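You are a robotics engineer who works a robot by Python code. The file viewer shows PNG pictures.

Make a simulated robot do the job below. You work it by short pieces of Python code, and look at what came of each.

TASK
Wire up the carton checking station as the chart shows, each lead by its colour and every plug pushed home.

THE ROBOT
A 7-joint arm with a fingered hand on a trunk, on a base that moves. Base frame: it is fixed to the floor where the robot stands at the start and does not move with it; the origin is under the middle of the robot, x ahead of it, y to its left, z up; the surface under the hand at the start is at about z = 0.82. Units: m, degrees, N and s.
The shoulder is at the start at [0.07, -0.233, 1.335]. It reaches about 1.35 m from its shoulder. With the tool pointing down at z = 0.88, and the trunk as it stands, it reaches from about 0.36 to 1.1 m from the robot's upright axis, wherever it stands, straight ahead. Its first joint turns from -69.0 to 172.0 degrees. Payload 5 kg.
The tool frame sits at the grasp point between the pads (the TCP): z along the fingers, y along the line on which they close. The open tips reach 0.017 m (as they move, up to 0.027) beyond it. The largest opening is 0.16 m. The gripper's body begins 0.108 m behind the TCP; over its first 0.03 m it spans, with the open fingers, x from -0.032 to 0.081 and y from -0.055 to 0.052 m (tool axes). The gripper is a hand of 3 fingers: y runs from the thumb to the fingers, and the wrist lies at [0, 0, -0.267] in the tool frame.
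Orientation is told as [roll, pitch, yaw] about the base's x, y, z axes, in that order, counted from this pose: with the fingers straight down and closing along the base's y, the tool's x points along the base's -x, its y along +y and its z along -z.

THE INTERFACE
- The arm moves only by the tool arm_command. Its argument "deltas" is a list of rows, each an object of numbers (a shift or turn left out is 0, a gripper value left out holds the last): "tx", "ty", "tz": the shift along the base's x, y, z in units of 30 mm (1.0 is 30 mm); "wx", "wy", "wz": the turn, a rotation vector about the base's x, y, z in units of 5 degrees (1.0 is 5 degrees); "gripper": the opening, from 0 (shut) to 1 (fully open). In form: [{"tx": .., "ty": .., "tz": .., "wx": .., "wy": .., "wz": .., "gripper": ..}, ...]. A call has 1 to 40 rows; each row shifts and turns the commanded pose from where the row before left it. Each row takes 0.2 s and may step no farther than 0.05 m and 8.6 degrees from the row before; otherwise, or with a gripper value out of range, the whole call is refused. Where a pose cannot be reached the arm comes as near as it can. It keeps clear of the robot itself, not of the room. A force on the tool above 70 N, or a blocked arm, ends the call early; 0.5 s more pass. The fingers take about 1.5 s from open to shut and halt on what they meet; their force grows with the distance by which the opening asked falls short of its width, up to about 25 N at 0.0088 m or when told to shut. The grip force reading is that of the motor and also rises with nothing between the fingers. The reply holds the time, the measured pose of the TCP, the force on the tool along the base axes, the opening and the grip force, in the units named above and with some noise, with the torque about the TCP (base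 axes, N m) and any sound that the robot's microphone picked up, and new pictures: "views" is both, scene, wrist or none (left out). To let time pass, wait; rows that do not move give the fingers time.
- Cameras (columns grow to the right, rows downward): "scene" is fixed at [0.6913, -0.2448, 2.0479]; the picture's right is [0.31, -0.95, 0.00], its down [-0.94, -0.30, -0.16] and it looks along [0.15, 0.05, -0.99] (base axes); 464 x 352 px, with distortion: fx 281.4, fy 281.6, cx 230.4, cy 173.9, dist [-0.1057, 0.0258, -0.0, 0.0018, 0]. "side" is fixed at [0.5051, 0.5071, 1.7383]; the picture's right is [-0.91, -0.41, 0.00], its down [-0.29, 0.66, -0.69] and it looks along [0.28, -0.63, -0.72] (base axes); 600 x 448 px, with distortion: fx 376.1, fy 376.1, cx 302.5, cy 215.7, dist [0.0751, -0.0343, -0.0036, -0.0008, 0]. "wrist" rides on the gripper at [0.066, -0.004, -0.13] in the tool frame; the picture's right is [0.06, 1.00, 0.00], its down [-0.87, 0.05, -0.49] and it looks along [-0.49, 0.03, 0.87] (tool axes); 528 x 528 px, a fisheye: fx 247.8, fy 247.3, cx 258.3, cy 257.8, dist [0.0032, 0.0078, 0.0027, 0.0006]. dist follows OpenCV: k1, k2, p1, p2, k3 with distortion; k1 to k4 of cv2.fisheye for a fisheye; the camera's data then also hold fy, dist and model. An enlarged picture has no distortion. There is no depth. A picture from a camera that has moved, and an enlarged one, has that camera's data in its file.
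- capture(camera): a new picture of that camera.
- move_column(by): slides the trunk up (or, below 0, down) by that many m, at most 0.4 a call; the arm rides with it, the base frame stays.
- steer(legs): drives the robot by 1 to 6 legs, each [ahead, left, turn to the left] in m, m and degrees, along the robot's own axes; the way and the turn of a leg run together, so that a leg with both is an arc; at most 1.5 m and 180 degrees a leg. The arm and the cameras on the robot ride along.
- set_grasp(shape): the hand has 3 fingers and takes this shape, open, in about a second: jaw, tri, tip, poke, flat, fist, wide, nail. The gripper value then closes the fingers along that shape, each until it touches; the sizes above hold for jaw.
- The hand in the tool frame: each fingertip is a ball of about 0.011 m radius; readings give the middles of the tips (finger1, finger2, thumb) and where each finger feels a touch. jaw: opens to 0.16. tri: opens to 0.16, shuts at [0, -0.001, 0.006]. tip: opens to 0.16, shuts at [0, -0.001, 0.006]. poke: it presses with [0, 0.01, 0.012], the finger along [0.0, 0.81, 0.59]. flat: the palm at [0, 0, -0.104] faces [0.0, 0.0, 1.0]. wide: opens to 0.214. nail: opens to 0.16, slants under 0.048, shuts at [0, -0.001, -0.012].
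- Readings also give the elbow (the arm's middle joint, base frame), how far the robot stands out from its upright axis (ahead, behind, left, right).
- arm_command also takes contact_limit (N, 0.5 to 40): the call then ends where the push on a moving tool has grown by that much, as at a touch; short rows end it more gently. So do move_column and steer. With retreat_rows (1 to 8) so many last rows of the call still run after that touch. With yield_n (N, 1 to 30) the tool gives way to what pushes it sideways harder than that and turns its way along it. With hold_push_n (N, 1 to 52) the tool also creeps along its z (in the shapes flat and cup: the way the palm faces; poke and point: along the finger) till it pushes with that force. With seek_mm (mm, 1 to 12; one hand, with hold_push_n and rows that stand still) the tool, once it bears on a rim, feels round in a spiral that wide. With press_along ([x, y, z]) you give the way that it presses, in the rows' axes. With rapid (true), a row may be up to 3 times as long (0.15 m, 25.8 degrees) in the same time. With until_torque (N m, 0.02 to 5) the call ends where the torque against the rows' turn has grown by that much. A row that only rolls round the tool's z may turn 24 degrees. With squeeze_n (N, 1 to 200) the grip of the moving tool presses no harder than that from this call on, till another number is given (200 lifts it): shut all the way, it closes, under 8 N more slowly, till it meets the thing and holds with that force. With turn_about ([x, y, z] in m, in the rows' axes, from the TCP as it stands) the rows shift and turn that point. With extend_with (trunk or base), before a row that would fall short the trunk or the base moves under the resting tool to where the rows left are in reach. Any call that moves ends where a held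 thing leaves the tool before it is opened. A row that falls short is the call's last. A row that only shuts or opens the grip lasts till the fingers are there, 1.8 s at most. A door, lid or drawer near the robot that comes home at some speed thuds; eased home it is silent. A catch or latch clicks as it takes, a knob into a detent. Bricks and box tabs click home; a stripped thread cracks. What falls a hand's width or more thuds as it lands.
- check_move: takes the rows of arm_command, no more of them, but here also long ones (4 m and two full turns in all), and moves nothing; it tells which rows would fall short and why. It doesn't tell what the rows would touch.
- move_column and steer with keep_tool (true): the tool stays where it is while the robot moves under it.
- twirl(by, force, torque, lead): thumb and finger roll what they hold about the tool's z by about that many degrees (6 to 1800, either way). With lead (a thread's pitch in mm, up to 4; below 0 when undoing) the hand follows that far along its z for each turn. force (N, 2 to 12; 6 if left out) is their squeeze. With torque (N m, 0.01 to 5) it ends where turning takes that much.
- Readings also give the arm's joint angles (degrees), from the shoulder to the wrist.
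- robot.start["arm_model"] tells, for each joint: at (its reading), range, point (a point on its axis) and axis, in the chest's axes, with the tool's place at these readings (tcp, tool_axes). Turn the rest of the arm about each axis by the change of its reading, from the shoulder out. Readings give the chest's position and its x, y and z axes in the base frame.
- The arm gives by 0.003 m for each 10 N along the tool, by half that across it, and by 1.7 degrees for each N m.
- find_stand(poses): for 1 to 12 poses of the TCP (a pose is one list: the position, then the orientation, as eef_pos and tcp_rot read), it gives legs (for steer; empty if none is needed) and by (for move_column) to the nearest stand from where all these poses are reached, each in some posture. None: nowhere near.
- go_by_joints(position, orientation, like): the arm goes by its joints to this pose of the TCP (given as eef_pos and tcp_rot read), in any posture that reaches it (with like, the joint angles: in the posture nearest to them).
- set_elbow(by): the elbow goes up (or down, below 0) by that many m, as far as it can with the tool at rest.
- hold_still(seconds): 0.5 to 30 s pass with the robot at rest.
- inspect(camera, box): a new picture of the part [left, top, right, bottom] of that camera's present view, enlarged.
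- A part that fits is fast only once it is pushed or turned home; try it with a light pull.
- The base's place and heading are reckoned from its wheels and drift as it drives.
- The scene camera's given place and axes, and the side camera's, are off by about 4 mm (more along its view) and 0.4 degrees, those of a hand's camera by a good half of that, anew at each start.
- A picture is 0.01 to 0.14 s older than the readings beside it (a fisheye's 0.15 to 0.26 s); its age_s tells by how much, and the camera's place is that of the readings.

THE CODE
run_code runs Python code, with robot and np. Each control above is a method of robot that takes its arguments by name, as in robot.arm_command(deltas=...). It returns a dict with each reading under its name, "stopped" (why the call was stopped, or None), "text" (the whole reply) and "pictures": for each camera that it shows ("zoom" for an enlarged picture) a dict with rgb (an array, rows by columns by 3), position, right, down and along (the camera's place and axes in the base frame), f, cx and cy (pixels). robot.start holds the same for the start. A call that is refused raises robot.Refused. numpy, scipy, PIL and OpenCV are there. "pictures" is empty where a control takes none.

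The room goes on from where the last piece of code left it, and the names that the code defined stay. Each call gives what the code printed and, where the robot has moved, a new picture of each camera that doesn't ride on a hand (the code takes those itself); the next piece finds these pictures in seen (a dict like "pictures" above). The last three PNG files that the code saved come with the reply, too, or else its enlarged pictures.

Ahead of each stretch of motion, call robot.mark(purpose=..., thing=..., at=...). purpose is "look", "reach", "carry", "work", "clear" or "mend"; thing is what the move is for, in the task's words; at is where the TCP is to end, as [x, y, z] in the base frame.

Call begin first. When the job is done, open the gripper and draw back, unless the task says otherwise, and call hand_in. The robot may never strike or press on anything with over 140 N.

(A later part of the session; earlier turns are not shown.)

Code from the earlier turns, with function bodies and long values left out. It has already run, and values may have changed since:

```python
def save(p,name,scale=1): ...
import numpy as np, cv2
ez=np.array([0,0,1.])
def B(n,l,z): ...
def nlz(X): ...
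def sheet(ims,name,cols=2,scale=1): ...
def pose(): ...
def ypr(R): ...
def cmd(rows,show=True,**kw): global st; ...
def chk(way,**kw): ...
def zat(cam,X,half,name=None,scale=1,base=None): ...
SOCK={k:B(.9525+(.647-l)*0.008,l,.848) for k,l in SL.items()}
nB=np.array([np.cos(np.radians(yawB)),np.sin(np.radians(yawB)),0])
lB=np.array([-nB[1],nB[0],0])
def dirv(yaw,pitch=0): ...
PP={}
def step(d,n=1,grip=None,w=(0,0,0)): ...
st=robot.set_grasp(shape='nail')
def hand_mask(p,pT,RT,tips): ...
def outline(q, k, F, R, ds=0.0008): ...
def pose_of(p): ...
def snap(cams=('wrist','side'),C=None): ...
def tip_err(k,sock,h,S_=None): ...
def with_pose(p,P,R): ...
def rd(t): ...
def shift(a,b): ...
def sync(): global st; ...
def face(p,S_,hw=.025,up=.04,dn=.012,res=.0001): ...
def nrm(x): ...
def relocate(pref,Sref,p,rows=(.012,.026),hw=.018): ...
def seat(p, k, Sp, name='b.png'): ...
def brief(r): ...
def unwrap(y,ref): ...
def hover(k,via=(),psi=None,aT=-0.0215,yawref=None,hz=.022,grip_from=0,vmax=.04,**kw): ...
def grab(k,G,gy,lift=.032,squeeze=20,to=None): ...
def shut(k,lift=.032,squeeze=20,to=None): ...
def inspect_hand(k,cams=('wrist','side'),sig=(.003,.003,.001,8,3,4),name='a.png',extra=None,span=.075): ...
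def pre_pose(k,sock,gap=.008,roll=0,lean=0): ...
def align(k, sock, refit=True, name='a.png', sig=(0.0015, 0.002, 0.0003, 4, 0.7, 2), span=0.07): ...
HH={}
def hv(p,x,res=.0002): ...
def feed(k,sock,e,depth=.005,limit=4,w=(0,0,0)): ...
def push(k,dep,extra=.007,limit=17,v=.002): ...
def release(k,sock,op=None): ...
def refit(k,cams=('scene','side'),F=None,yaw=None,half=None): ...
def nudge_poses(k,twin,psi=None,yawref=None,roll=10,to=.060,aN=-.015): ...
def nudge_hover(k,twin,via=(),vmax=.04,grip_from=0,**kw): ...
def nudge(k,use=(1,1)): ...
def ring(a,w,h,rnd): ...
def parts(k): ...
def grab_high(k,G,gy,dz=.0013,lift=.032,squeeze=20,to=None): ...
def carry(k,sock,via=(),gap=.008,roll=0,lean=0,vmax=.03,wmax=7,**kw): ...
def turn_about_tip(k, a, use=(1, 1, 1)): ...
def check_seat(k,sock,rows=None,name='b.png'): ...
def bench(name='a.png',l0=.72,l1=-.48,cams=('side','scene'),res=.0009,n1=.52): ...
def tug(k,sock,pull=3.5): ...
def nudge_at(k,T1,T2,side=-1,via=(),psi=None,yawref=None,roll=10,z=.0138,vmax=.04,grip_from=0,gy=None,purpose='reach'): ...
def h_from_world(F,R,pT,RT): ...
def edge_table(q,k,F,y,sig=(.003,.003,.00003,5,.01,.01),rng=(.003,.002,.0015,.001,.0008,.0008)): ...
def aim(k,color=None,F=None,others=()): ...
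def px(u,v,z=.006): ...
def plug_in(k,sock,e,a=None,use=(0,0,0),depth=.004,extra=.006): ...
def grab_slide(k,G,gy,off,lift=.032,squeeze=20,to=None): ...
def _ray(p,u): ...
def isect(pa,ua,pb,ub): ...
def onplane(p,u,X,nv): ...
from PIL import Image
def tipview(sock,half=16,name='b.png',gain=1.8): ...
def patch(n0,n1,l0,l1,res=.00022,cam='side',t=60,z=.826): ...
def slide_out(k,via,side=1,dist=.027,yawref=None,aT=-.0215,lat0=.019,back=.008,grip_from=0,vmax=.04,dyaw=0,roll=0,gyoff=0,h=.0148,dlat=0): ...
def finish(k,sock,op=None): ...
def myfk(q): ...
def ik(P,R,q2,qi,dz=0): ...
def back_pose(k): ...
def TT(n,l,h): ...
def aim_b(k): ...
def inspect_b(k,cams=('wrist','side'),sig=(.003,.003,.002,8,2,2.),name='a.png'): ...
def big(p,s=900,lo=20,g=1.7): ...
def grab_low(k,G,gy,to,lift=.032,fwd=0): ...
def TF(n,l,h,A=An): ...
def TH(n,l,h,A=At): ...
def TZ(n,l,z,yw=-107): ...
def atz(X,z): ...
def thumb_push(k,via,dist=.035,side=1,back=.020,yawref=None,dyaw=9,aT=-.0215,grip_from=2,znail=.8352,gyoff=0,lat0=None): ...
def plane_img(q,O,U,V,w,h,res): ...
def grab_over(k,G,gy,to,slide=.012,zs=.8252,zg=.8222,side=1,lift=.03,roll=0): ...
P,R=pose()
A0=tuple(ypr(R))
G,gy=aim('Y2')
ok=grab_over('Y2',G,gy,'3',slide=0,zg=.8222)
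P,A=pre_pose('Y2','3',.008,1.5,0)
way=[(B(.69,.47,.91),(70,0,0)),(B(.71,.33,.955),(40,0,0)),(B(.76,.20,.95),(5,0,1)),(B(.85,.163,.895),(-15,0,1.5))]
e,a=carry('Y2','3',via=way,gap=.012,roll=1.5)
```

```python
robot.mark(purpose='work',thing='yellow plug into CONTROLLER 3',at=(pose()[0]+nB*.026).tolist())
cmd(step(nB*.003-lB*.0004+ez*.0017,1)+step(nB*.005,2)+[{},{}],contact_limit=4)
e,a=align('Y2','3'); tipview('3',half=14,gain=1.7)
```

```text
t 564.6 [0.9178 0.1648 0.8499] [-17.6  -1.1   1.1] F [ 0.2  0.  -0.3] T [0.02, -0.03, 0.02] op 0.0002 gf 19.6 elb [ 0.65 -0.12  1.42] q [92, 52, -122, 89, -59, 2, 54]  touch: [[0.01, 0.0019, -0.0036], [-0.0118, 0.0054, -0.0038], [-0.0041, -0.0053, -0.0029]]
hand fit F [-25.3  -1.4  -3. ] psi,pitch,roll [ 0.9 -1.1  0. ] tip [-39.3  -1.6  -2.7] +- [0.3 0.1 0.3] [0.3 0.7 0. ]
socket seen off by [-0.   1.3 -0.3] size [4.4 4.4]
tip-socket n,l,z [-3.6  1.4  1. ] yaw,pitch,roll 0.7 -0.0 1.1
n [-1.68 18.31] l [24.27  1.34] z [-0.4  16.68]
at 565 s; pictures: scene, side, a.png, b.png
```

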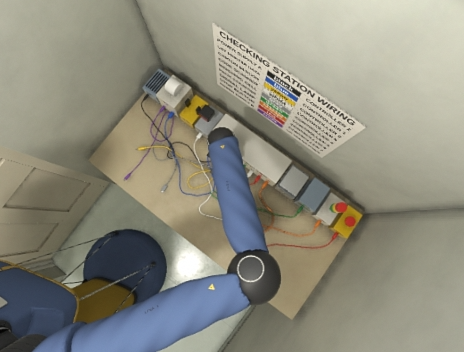

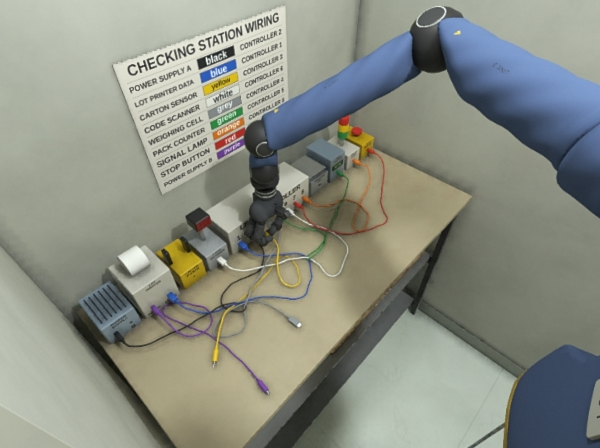

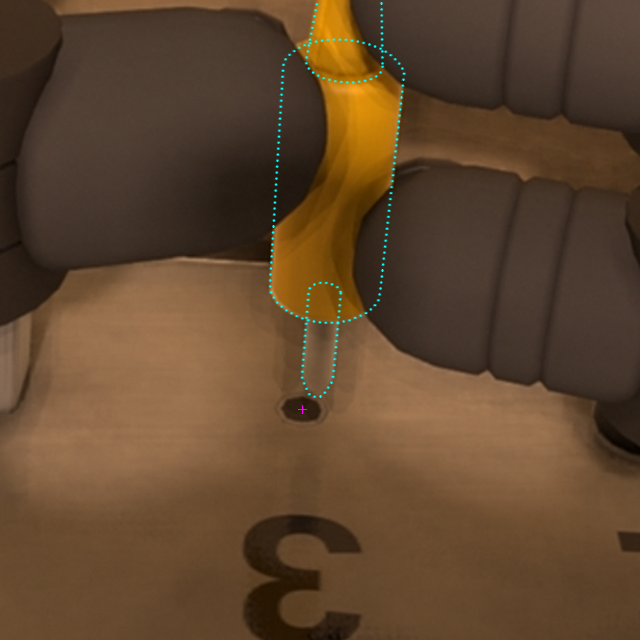

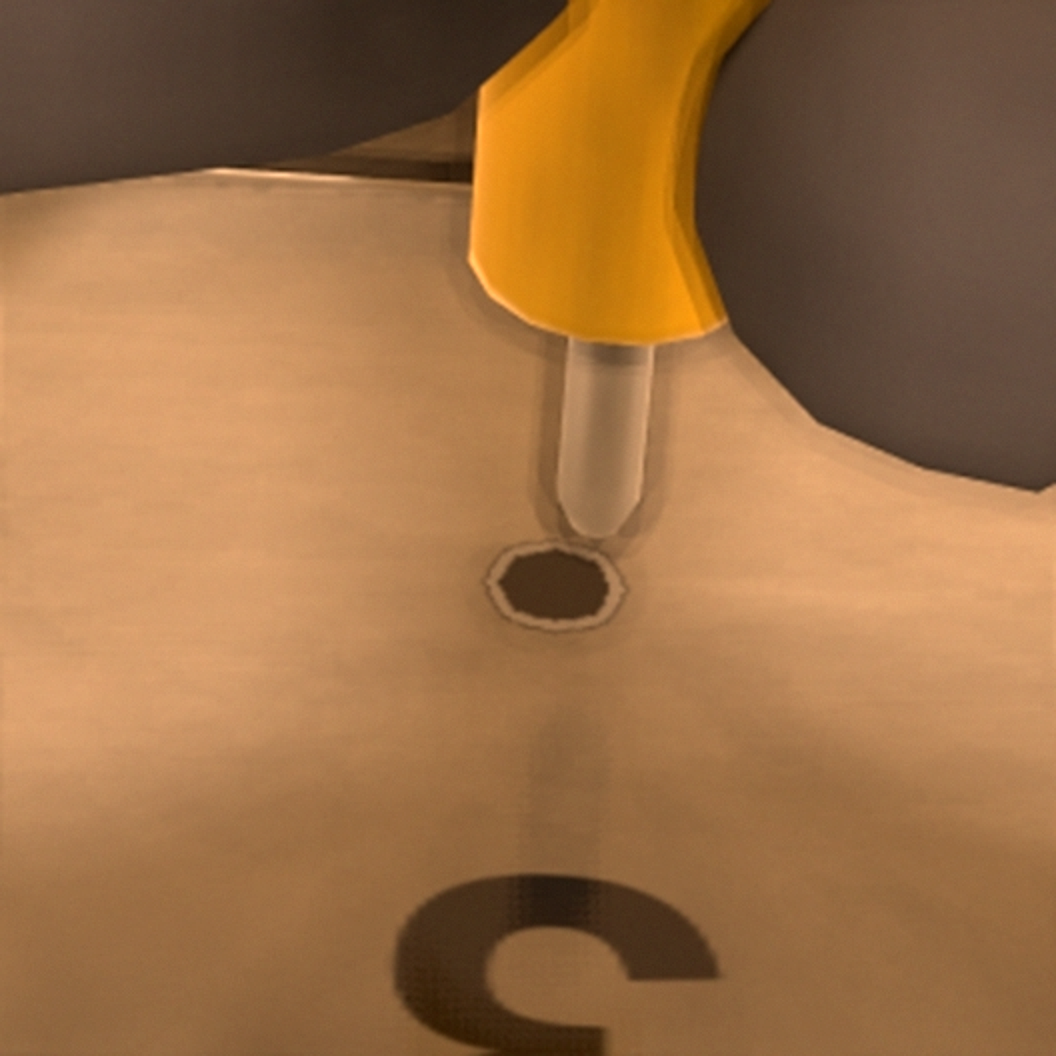

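```python
def tipmirror(sock,half=14,n=4,name='b.png',gain=7):
    from scipy.ndimage import gaussian_filter as gf
    ps=[zat('wrist',SOCK[sock]-nB*.003,half) for _ in range(n)]
    g=np.mean([np.array(Image.fromarray(p['rgb']).resize((1056,1056),Image.BICUBIC)).astype(float) for p in ps],0)
    d=gf(g,(2.5,2.5,0))-gf(g,(45,45,0)); save(np.clip(128+d*gain,0,255).astype(np.uint8),name)
tipmirror('3')
```

```text
at 565 s; pictures: b.png
```

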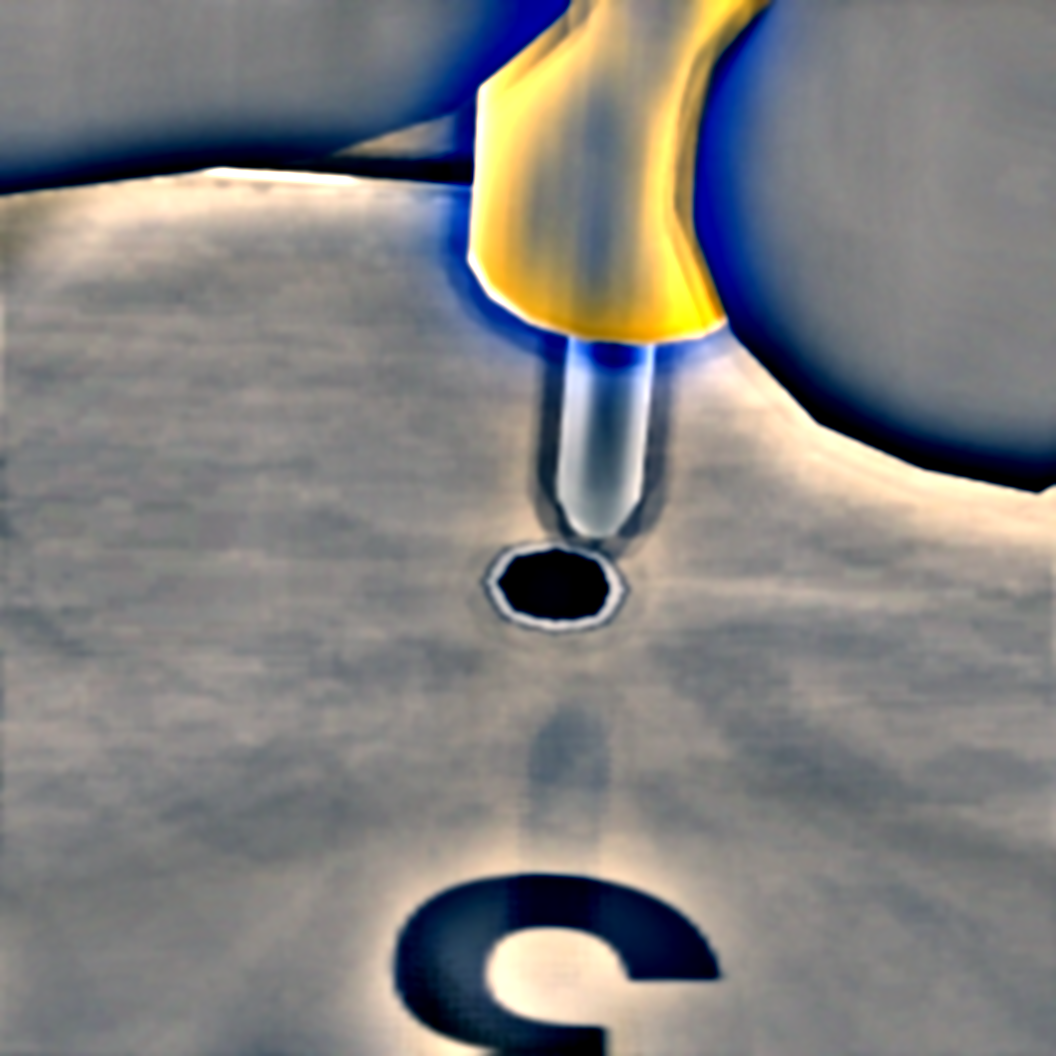

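```python
cmd(step(nB*.0025-lB*.0012-ez*.0017,2)+[{},{}],contact_limit=4); sync(); tipmirror('3',n=3,gain=5)
```

```text
t 565.6 [0.9212 0.1634 0.849 ] [-17.5  -1.2   1.2] F [ 0.1 -0.   0.1] T [0.03, -0.01, -0.01] op 0.0002 gf 20.2 elb [ 0.66 -0.12  1.42] q [92, 52, -121, 88, -59, 2, 54]  touch: [[0.0099, 0.0018, -0.0035], [-0.0116, 0.0039, -0.0037], [-0.0047, -0.0058, -0.0031]]
at 566 s; pictures: scene, side, b.png
```

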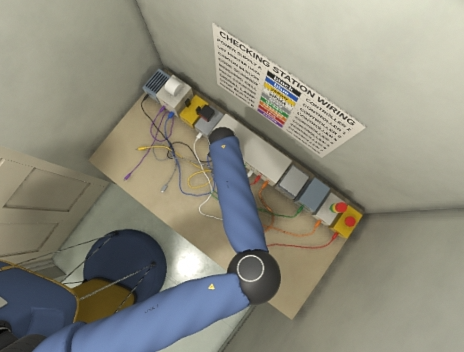

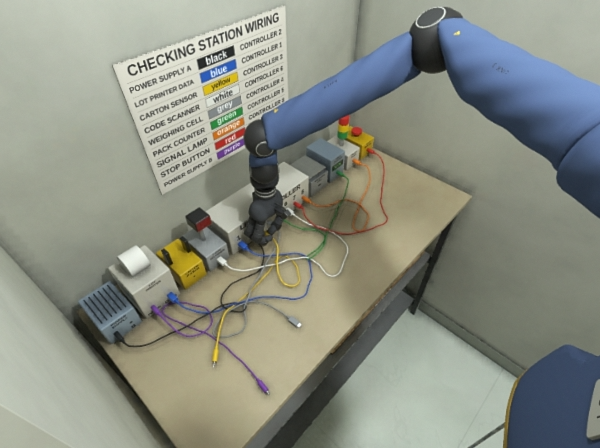

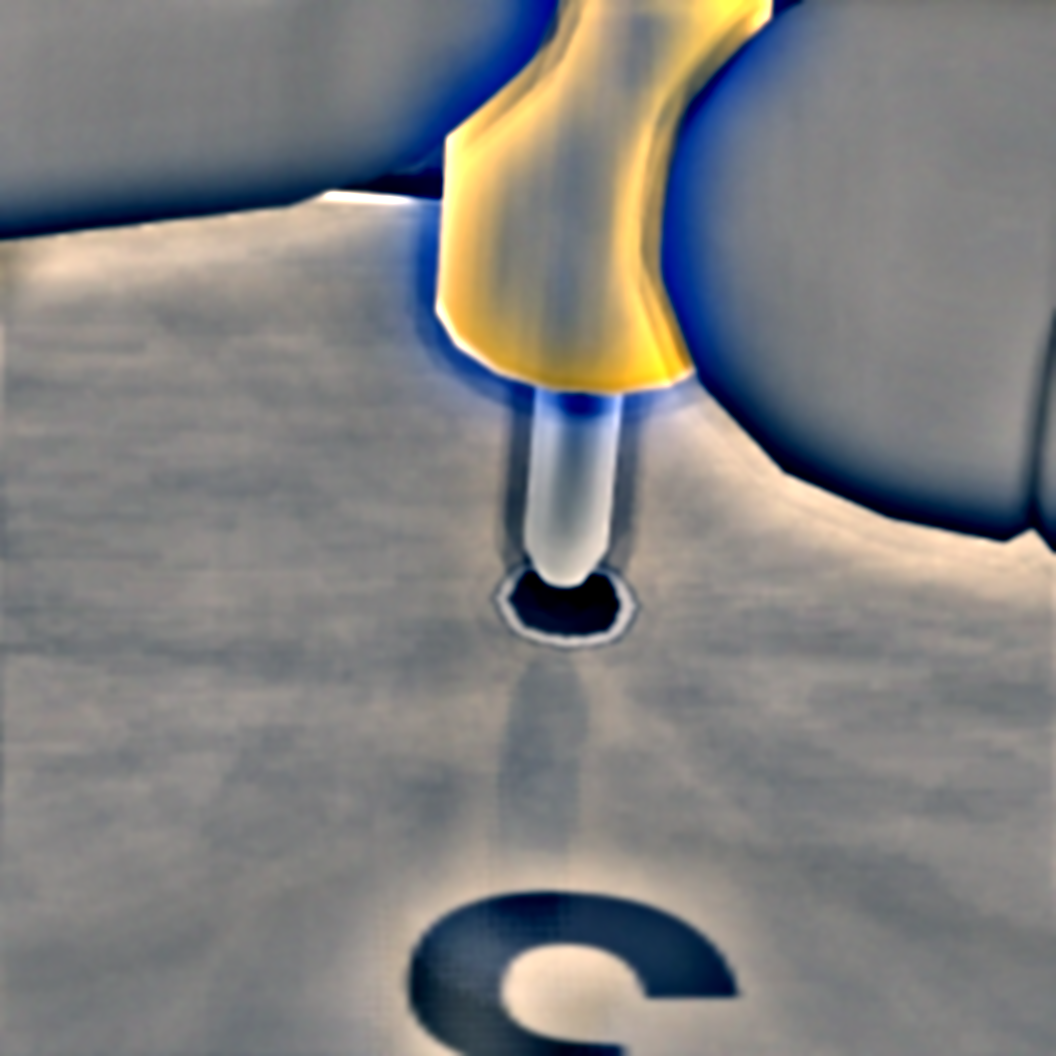

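```python
e=np.array([-.0024,-.0003,.0008])
dep=feed('Y2','3',e,depth=.006,limit=4); tipview('3',half=22,gain=1.7); print(st['fingertips'])
```

```text
t 567.4 [0.9256 0.162  0.8489] [-17.5  -1.2   1.2] F [-0.6  1.2 -0.4] T [0.05, 0.01, 0.04] op 0.0002 gf 20.3 elb [ 0.66 -0.11  1.42] q [92, 52, -121, 87, -59, 2, 53] stopped in row 7: the force on the tool changed by as much a touch: [[0.0106, 0.0019, -0.0032], [-0.0147, 0.0047, -0.0044], [-0.0042, -0.0059, -0.0036]]
depth mm 1.5
n [-1.96 19.17] l [24.94  1.4 ] z [ 0.   16.61] [[0.0147, 0.0096, -0.012], [-0.0153, 0.0121, -0.011], [0.0002, -0.0138, -0.0125]]
at 567 s; pictures: scene, side, b.png
```

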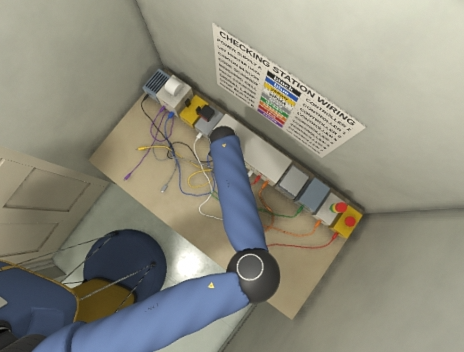

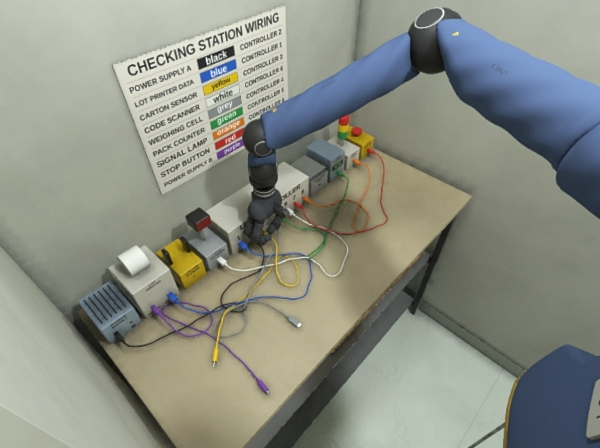

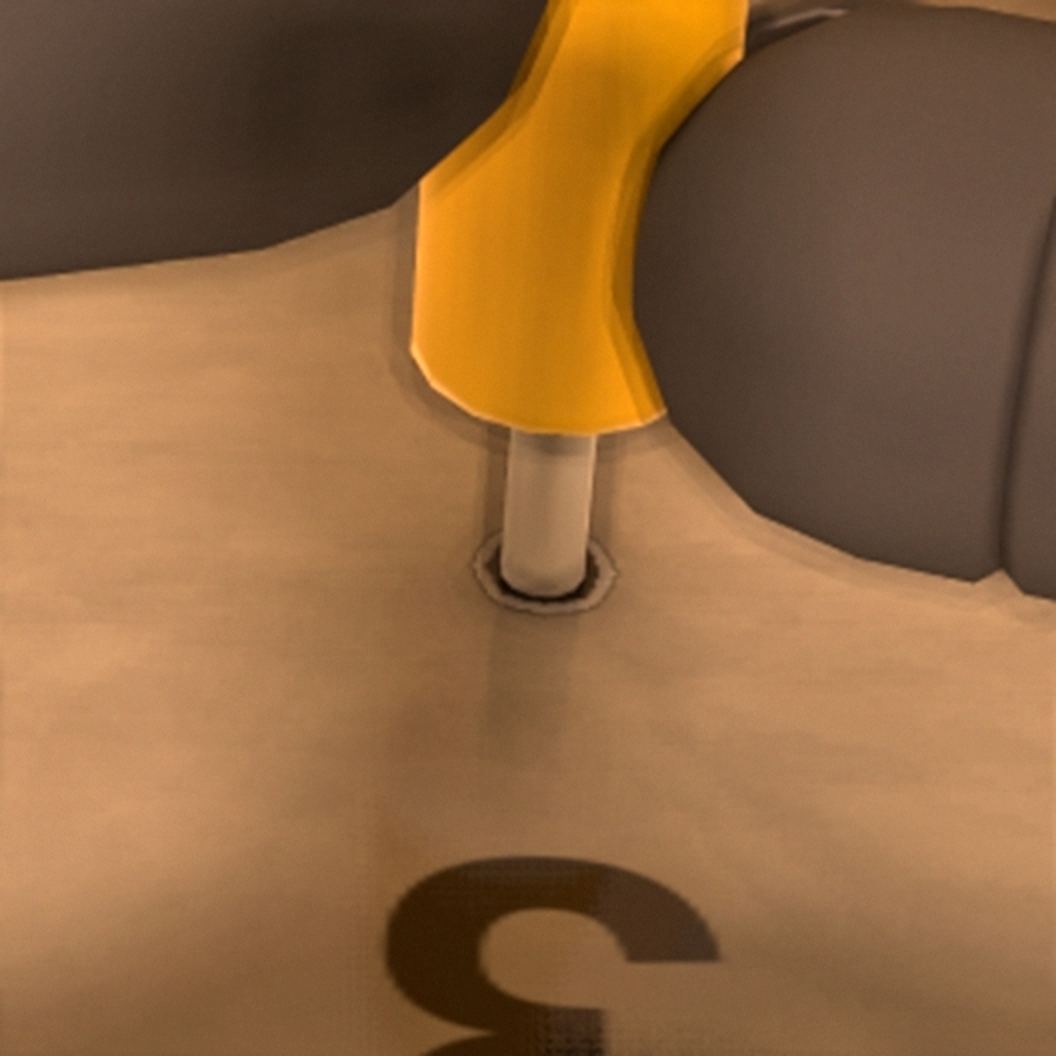

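```python
cmd([dict(gripper=0.0)],squeeze_n=25,show=False); P0=pose()[0]
cmd(step(nB*.002+lB*.0005+ez*.0003,2)+step(nB*.0145,10)+[{},{}],contact_limit=15); sync(); print('snap' in st['text'],(pose()[0]-P0)@nB+dep); print(st['fingertips'])
p=zat('wrist',SOCK['3']-nB*.012,90); save(big(p,900,0,1.5),'a.png'); g=check_seat('Y2','3')
```

```text
t 570.8 [0.9353 0.1632 0.8496] [-17.6  -1.2   1.3] F [ 2.8 -0.7  0.3] T [0.02, -0.01, 0.01] op 0.0001 gf 25.0 elb [ 0.66 -0.11  1.42] q [92, 51, -121, 86, -59, 3, 53] stopped in row 11: the force on the tool changed by as much  touch: [[0.0106, 0.0024, -0.0032], [-0.0141, 0.0052, -0.0031], [-0.0037, -0.0074, -0.0034]]
False 0.01138377179381018
[[0.0151, 0.0107, -0.0113], [-0.0145, 0.0123, -0.0094], [0.0001, -0.0144, -0.0125]]
match 0.92 gap mm 1.2
at 571 s; pictures: scene, side, a.png, b.png
```

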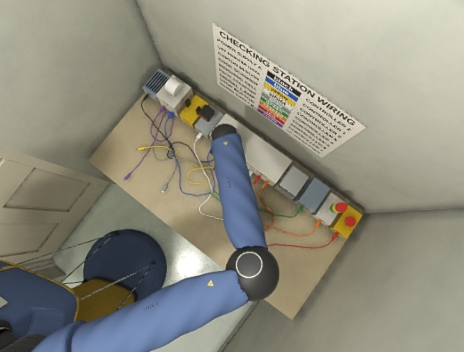

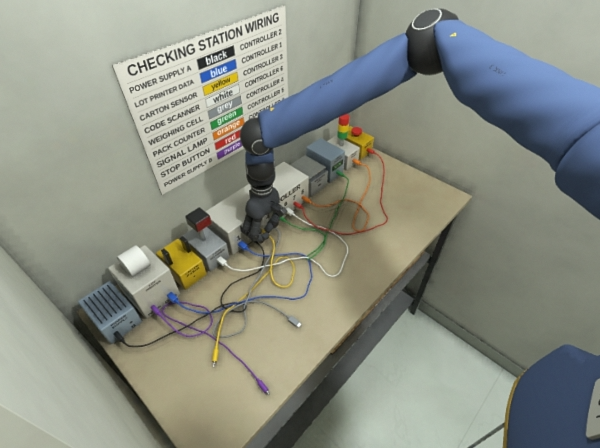

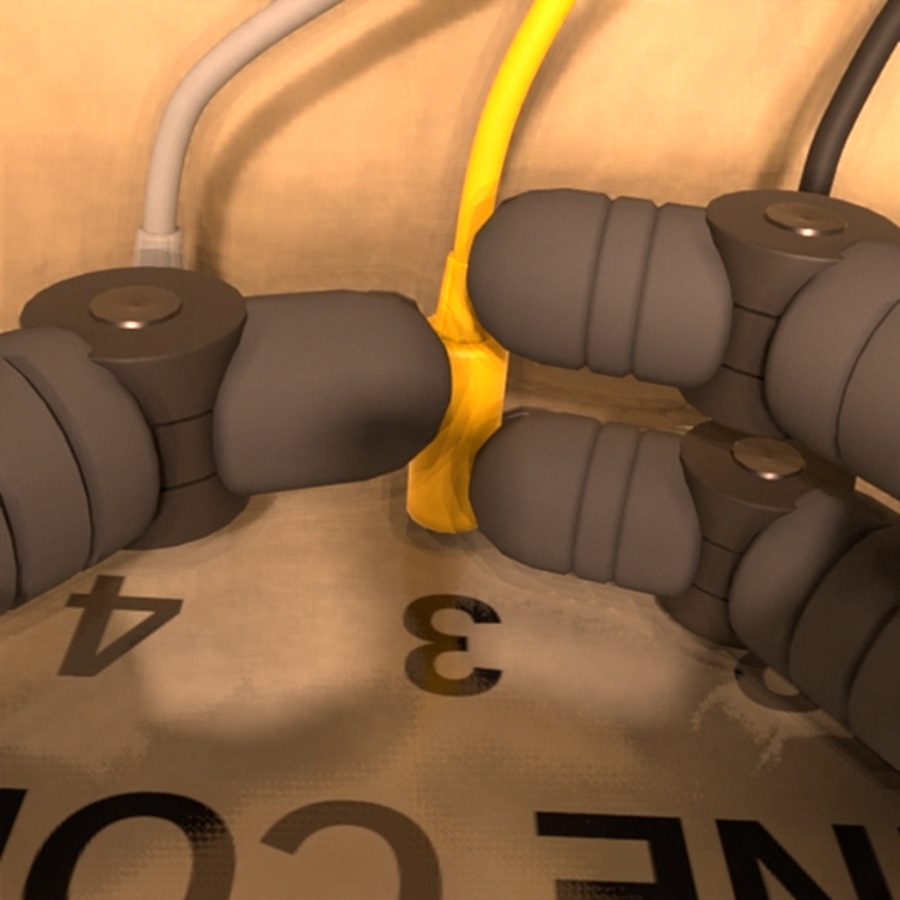

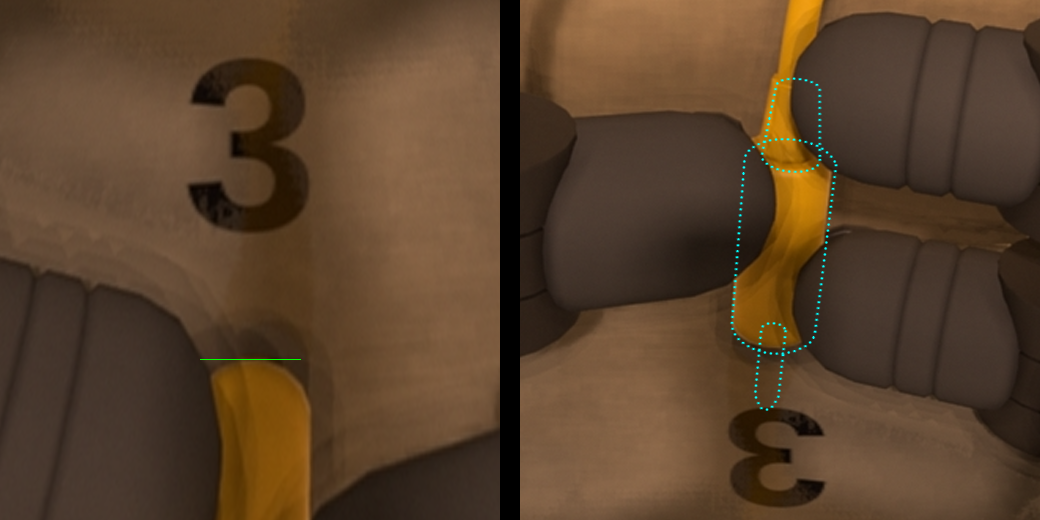

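```python
cmd(step(nB*.002-lB*.0004,2,w=tuple(ez*1.2))+step(nB*.0045,5)+[{},{}],contact_limit=24); sync(); print('snap' in st['text']); print(st['fingertips'])
p=zat('wrist',SOCK['3']-nB*.004,25); save(big(p,800,0,1.6),'a.png'); g=check_seat('Y2','3')
```

```text
t 572.8 [0.9372 0.1615 0.8485] [-16.8  -1.1   1.3] F [-11.5  -0.    4.9] T [0.01, -0.11, 0.0] op 0.0001 gf 24.9 elb [ 0.66 -0.11  1.42] q [92, 51, -121, 85, -59, 3, 51]  touch: [[0.0098, 0.0017, -0.0037], [-0.0129, 0.0052, -0.0029], [-0.0043, -0.0078, -0.0029]] heard: snap
True
[[0.0151, 0.0107, -0.0113], [-0.0145, 0.0123, -0.0094], [-0.0001, -0.0128, -0.0124]]
match 0.91 gap mm 0.2
at 573 s; pictures: scene, side, a.png, b.png
```

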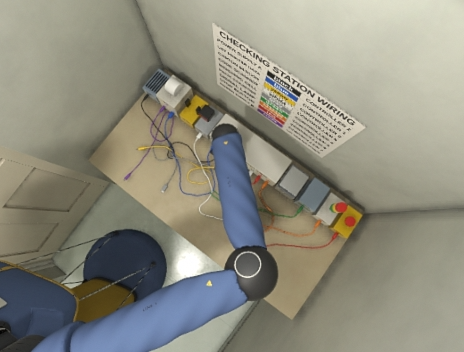

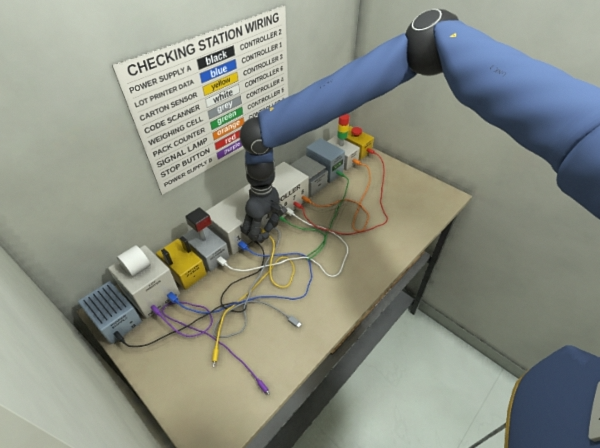

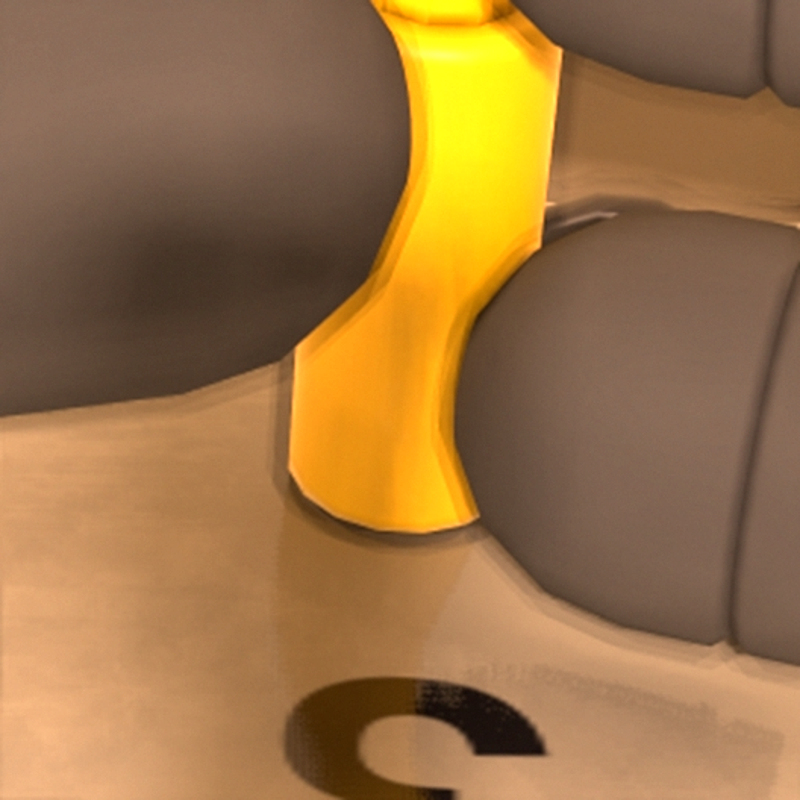

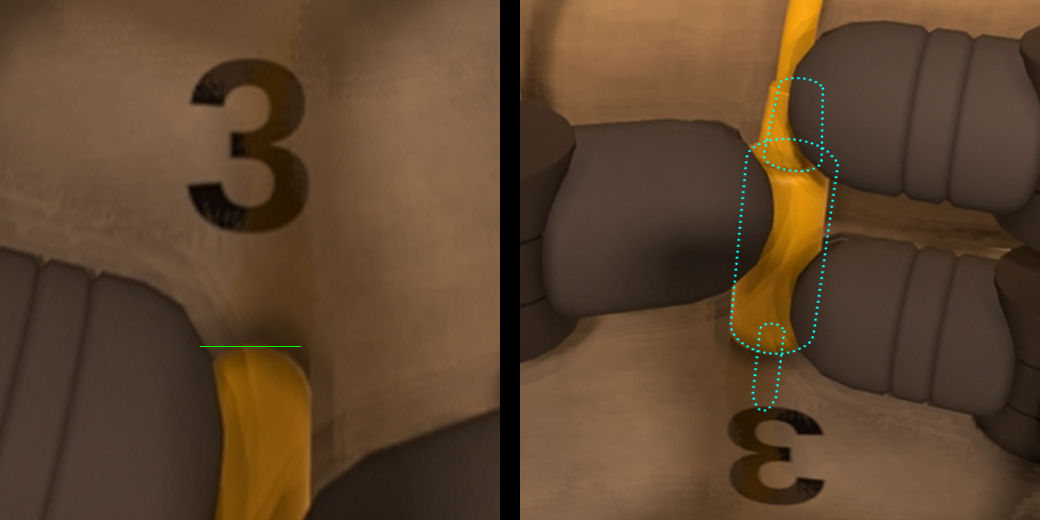

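```python
cmd(step(nB*.0015+ez*.0011,2)+[{},{}],contact_limit=8); sync(); g=check_seat('Y2','3')
ok=finish('Y2','3',op=.018); print(ok)
p=zat('wrist',SOCK['3']-nB*.004,25); save(big(p,600,0,1.6),'a.png')
```

```text
t 573.8 [0.9365 0.1603 0.8498] [-16.7  -1.1   1.2] F [-14.9  -0.1   2.7] T [0.05, -0.11, 0.05] op 0.0001 gf 25.1 elb [ 0.66 -0.11  1.42] q [92, 51, -121, 85, -59, 3, 51]  touch: [[0.0092, 0.0015, -0.0032], [-0.0139, 0.005, -0.0032], [-0.0034, -0.008, -0.0028]]
match 0.91 gap mm -0.5
t 574.7 [0.9364 0.1604 0.8499] [-16.8  -1.1   1.3] F [ 0.8 -1.4  0.4] T [0.04, -0.01, 0.02] op 0.0001 gf 25.5 elb [ 0.66 -0.11  1.42] q [92, 51, -121, 86, -59, 3, 52]  touch: [[0.0099, 0.0023, -0.0027], [-0.0141, 0.0047, -0.0025], [-0.0042, -0.0076, -0.0023]]
t 575.6 [0.9364 0.1605 0.85  ] [-16.8  -1.1   1.3] F [ 2.5 -1.1  0. ] T [0.01, 0.04, -0.02] op 0.0001 gf 24.9 elb [ 0.66 -0.11  1.42] q [92, 51, -121, 86, -59, 3, 52]  touch: [[0.0097, 0.0024, -0.0025], [-0.0142, 0.0043, -0.0029], [-0.0038, -0.0076, -0.0029]]
match 0.9 gap mm -0.5
t 576.9 [0.9369 0.163  0.85  ] [-16.5  -1.    1.1] F [0.6 0.3 1. ] T [-0.06, 0.0, -0.02] op 0.0197 gf 0.1 elb [ 0.66 -0.11  1.42] q [92, 51, -121, 85, -59, 3, 51]  touch: [-, -, [-0.0012, -0.033, -0.0057]]
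True
at 577 s; pictures: scene, side, c.png, a.png
```

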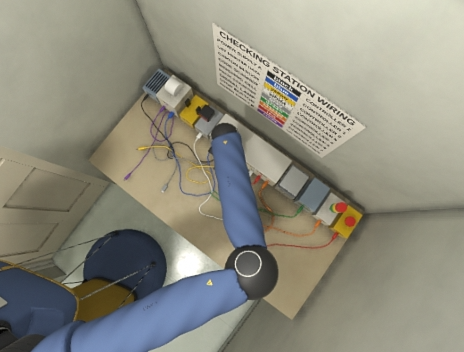

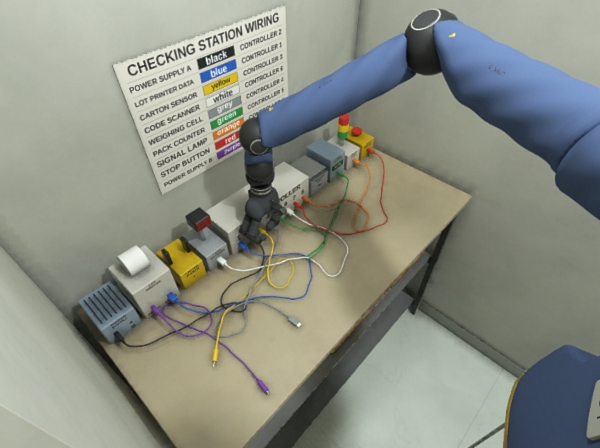

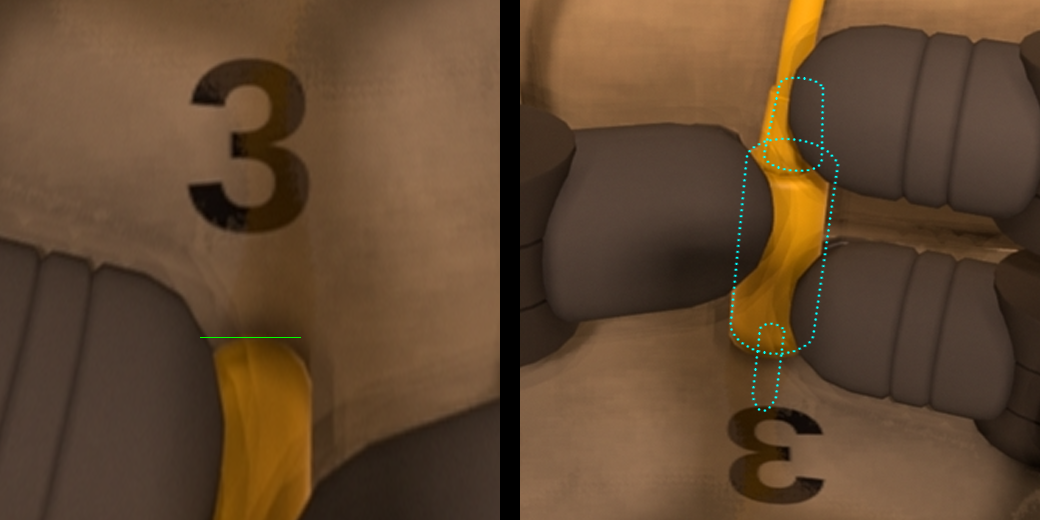

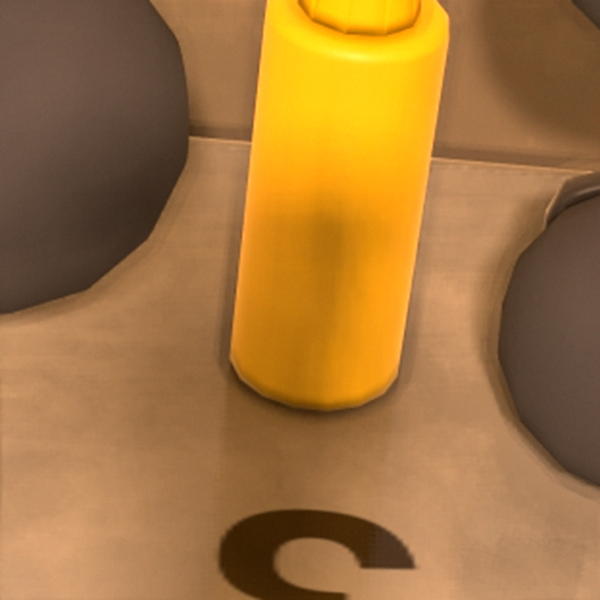

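```python
sh=refit('Y1',F=(.736,.512),yaw=112)+refit('P2',F=(.595,.473),yaw=157); sheet(sh,'b.png',cols=4)
img=np.array(patch(.56,.98,.66,.10,res=.00045)); save(img,'a.png')
```

```text
Y1 scene [0.7385 0.5118 0.827 ] 115.8
Y1 side [0.7384 0.512  0.827 ] 116.2
P2 scene [0.5954 0.473  0.8265] 154.8
P2 side [0.5947 0.4735 0.8265] 155.6
at 577 s; pictures: b.png, a.png
```

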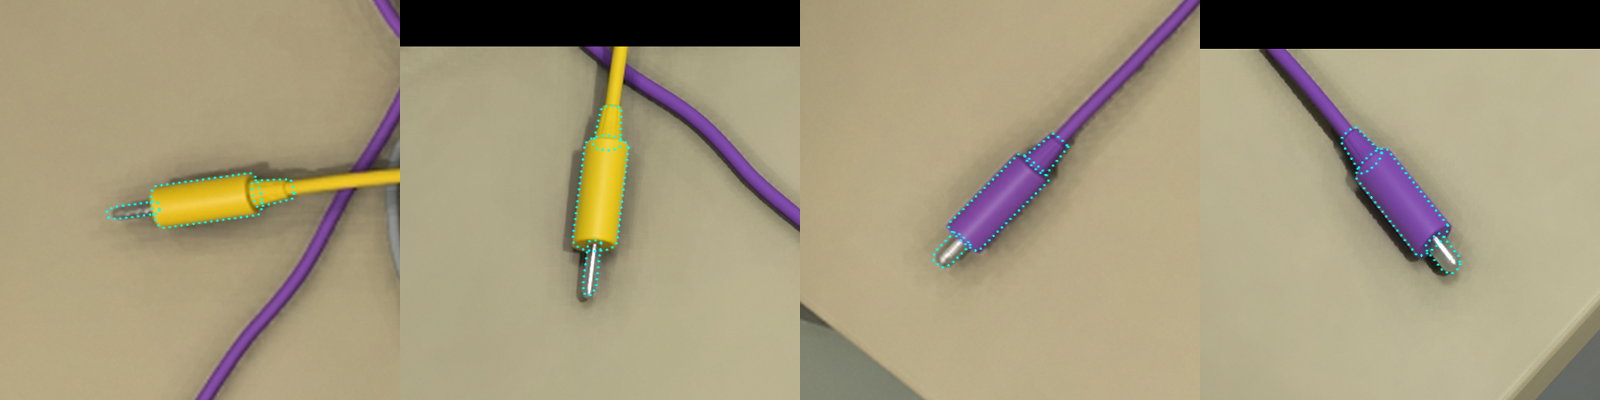

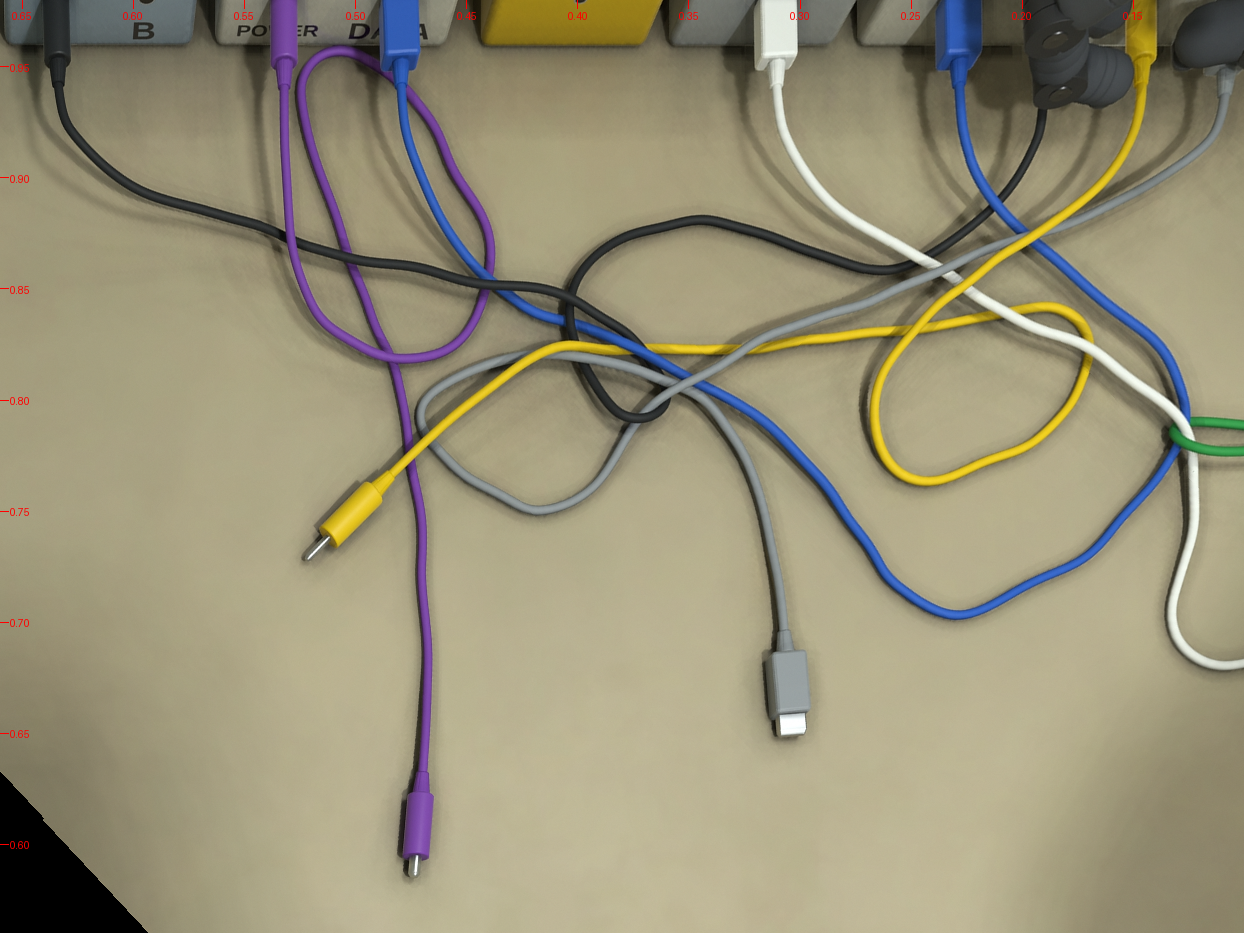

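```python
sync(); P,R=pose(); A0=tuple(ypr(R))
hover('Y1',via=[(P+ez*.014-nB*.002,A0),(P+ez*.04-nB*.016,A0),(B(.83,.33,.91),(60,0,0))],psi=4,aT=-.0232,grip_from=2)
G,gy=aim('Y1')
```

```text
t 581.6 [0.7565 0.4948 0.845 ] [119.9  -0.2  -0.1] F [ 0.3 -0.1  1.1] T [-0.04, 0.02, 0.01] op 0.0191 gf 0.2 elb [0.73 0.14 1.44] q [92, 25, -123, 98, -58, -2, -49] 
plug [0.7367 0.516  0.827 ] 114.4 moved [ 4.2 -1.7] hand err a,b,z [-5.9  0.6 23.7] yaw err 1.5
at 582 s; pictures: scene, side, a.png
```

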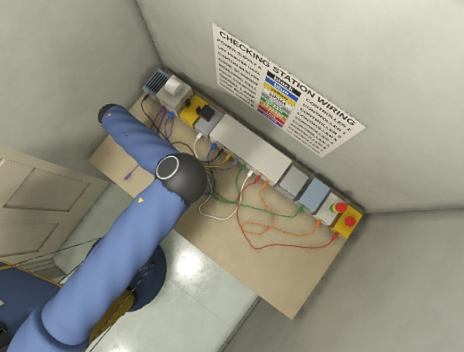

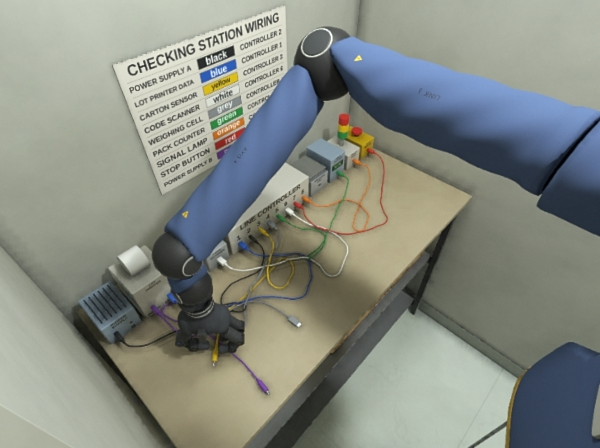

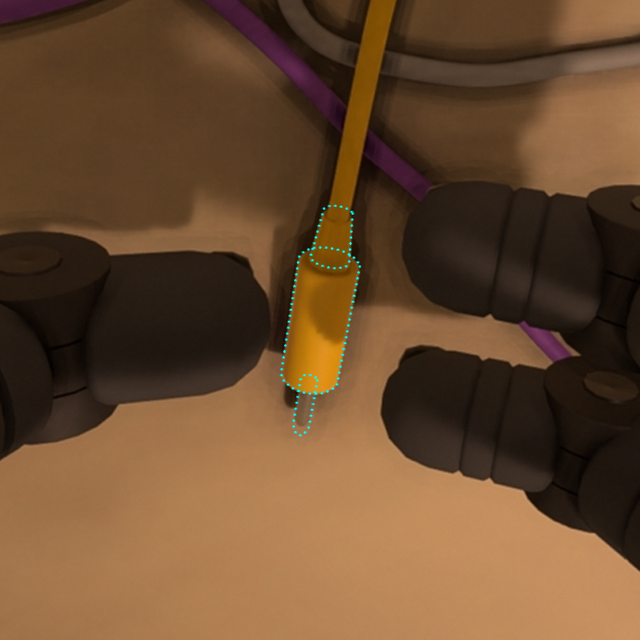

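```python
G=G-dirv(PP['Y1'][1])*.0015
ok=grab_over('Y1',G,gy,'CS',slide=0,zg=.8225,roll=2.5)
if ok:
    HH['Y1']=np.array([-.025,-.0015,-.0035,1.5,-.5,0]); inspect_hand('Y1',cams=('wrist',),sig=(.003,.003,.0005,8,1,4),span=.1)
    p=zat('side',pose()[0],30); save(big(p,700,10,1.4),'b.png')
```

```text
t 583.2 [0.7532 0.4959 0.8204] [118.8   0.    2.5] F [-0.2 -0.9  0.7] T [0.0, -0.01, 0.01] op 0.0191 gf 0.0 elb [0.73 0.15 1.42] q [90, 23, -124, 95, -58, -1, -48] 
z 0.8209224300802194 err [ 0.3  2.6 -0.6]
t 584.6 [0.7532 0.4959 0.8206] [118.8   0.    2.5] F [-0.5 -0.4  0.8] T [-0.01, 0.02, 0.05] op 0.0031 gf 5.2 elb [0.73 0.15 1.42] q [90, 23, -124, 95, -58, -1, -48]  touch: [[0.015, 0.0042, -0.0059], [-0.0137, 0.0041, -0.0057], [-0.002, -0.0055, -0.0052]]
t 585.4 [0.7542 0.4948 0.8345] [118.8   0.    2.5] F [ 0.4 -0.2  0.8] T [0.0, -0.01, -0.02] op 0.0029 gf 4.4 elb [0.73 0.15 1.43] q [91, 24, -123, 96, -59, -1, -48]  touch: [[0.0138, 0.0045, -0.0061], [-0.0127, 0.0042, -0.0051], [-0.0043, -0.0064, -0.005]]
t 586.5 [0.7537 0.4954 0.8516] [118.8   0.    2.5] F [-0.6  0.3 -0.9] T [0.0, -0.01, -0.03] op 0.001 gf 20.3 elb [0.73 0.15 1.44] q [92, 24, -123, 97, -60, 0, -47]  touch: [[0.0103, 0.0038, -0.0035], [-0.0115, 0.0042, -0.0045], [-0.0038, -0.0058, -0.0041]]
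[[0.0151, 0.0101, -0.0127], [-0.0147, 0.0115, -0.0115], [0.0005, -0.0142, -0.0128]]
hand fit F [-24.9  -2.3  -3.5] psi,pitch,roll [ 3.  -0.7  0. ] tip [-38.9  -3.   -3.3] +- [0.4 0.1 0.5] [0.3 0.9 0. ]
at 586 s; pictures: scene, side, a.png, b.png
```

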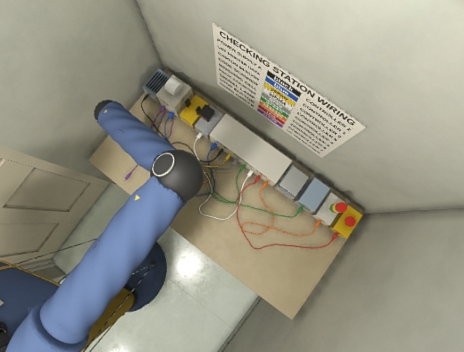

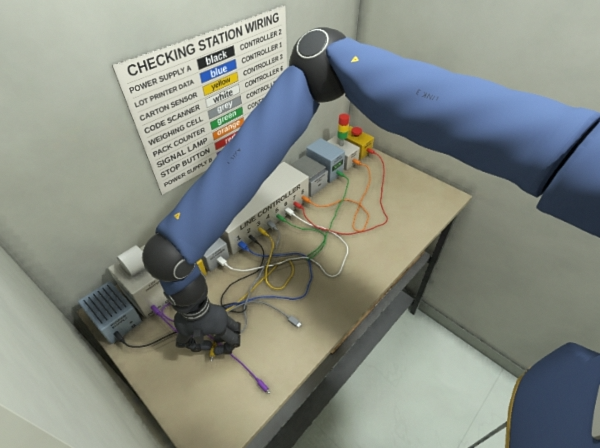

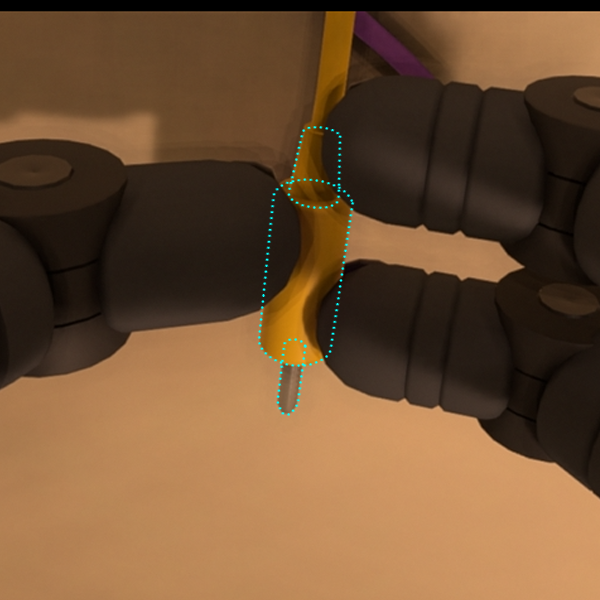

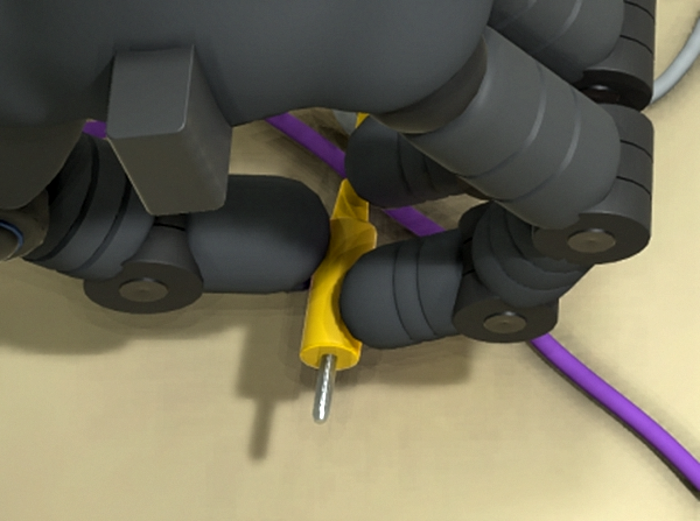

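```python
HH['Y1']=np.array([-.0243,-.0023,-.0043,3,-.3,0])
P,A=pre_pose('Y1','CS',.008,0,0); print(nlz(P),A)
way=[(B(.78,.478,.885),(88,0,1)),(B(.83,.448,.895),(40,0,0)),(B(.875,.415,.88),(-3,0,0))]
chk(way+[(P,A)])
e,a=carry('Y1','CS',via=way,gap=.008,roll=0)
print(e,a)
```

```text
[0.915  0.4071 0.8482] [-16.2     -0.2996  -0.0157]
19 rows; every row is in reach
to [0.915  0.4071 0.8482] [-16.2  -0.3  -0. ]
t 591.4 [0.9138 0.4081 0.8483] [-16.4  -0.1   0.4] F [0.4 0.2 0.1] T [0.04, 0.03, -0.03] op 0.001 gf 19.9 elb [0.72 0.06 1.36] q [83, 33, -106, 79, -69, -3, 63]  touch: [[0.0101, 0.0024, -0.0035], [-0.0119, 0.0042, -0.0048], [-0.0034, -0.0059, -0.0045]]
hand fit F [-24.2  -1.8  -4.3] psi,pitch,roll [ 2.4 -0.4 -0. ] tip [-38.2  -2.4  -4.2] +- [0.3 0.1 0.3] [0.3 0.7 0. ]
socket seen off by [ 0.   1.1 -1.7] size [4.4 4.2]
tip-socket n,l,z [-8.4  0.5  0. ] yaw,pitch,roll 0.2 -0.4 0.3
[-0.0084  0.0005  0.    ] [ 0.191  -0.4154  0.3475]
at 591 s; pictures: scene, side, a.png
```

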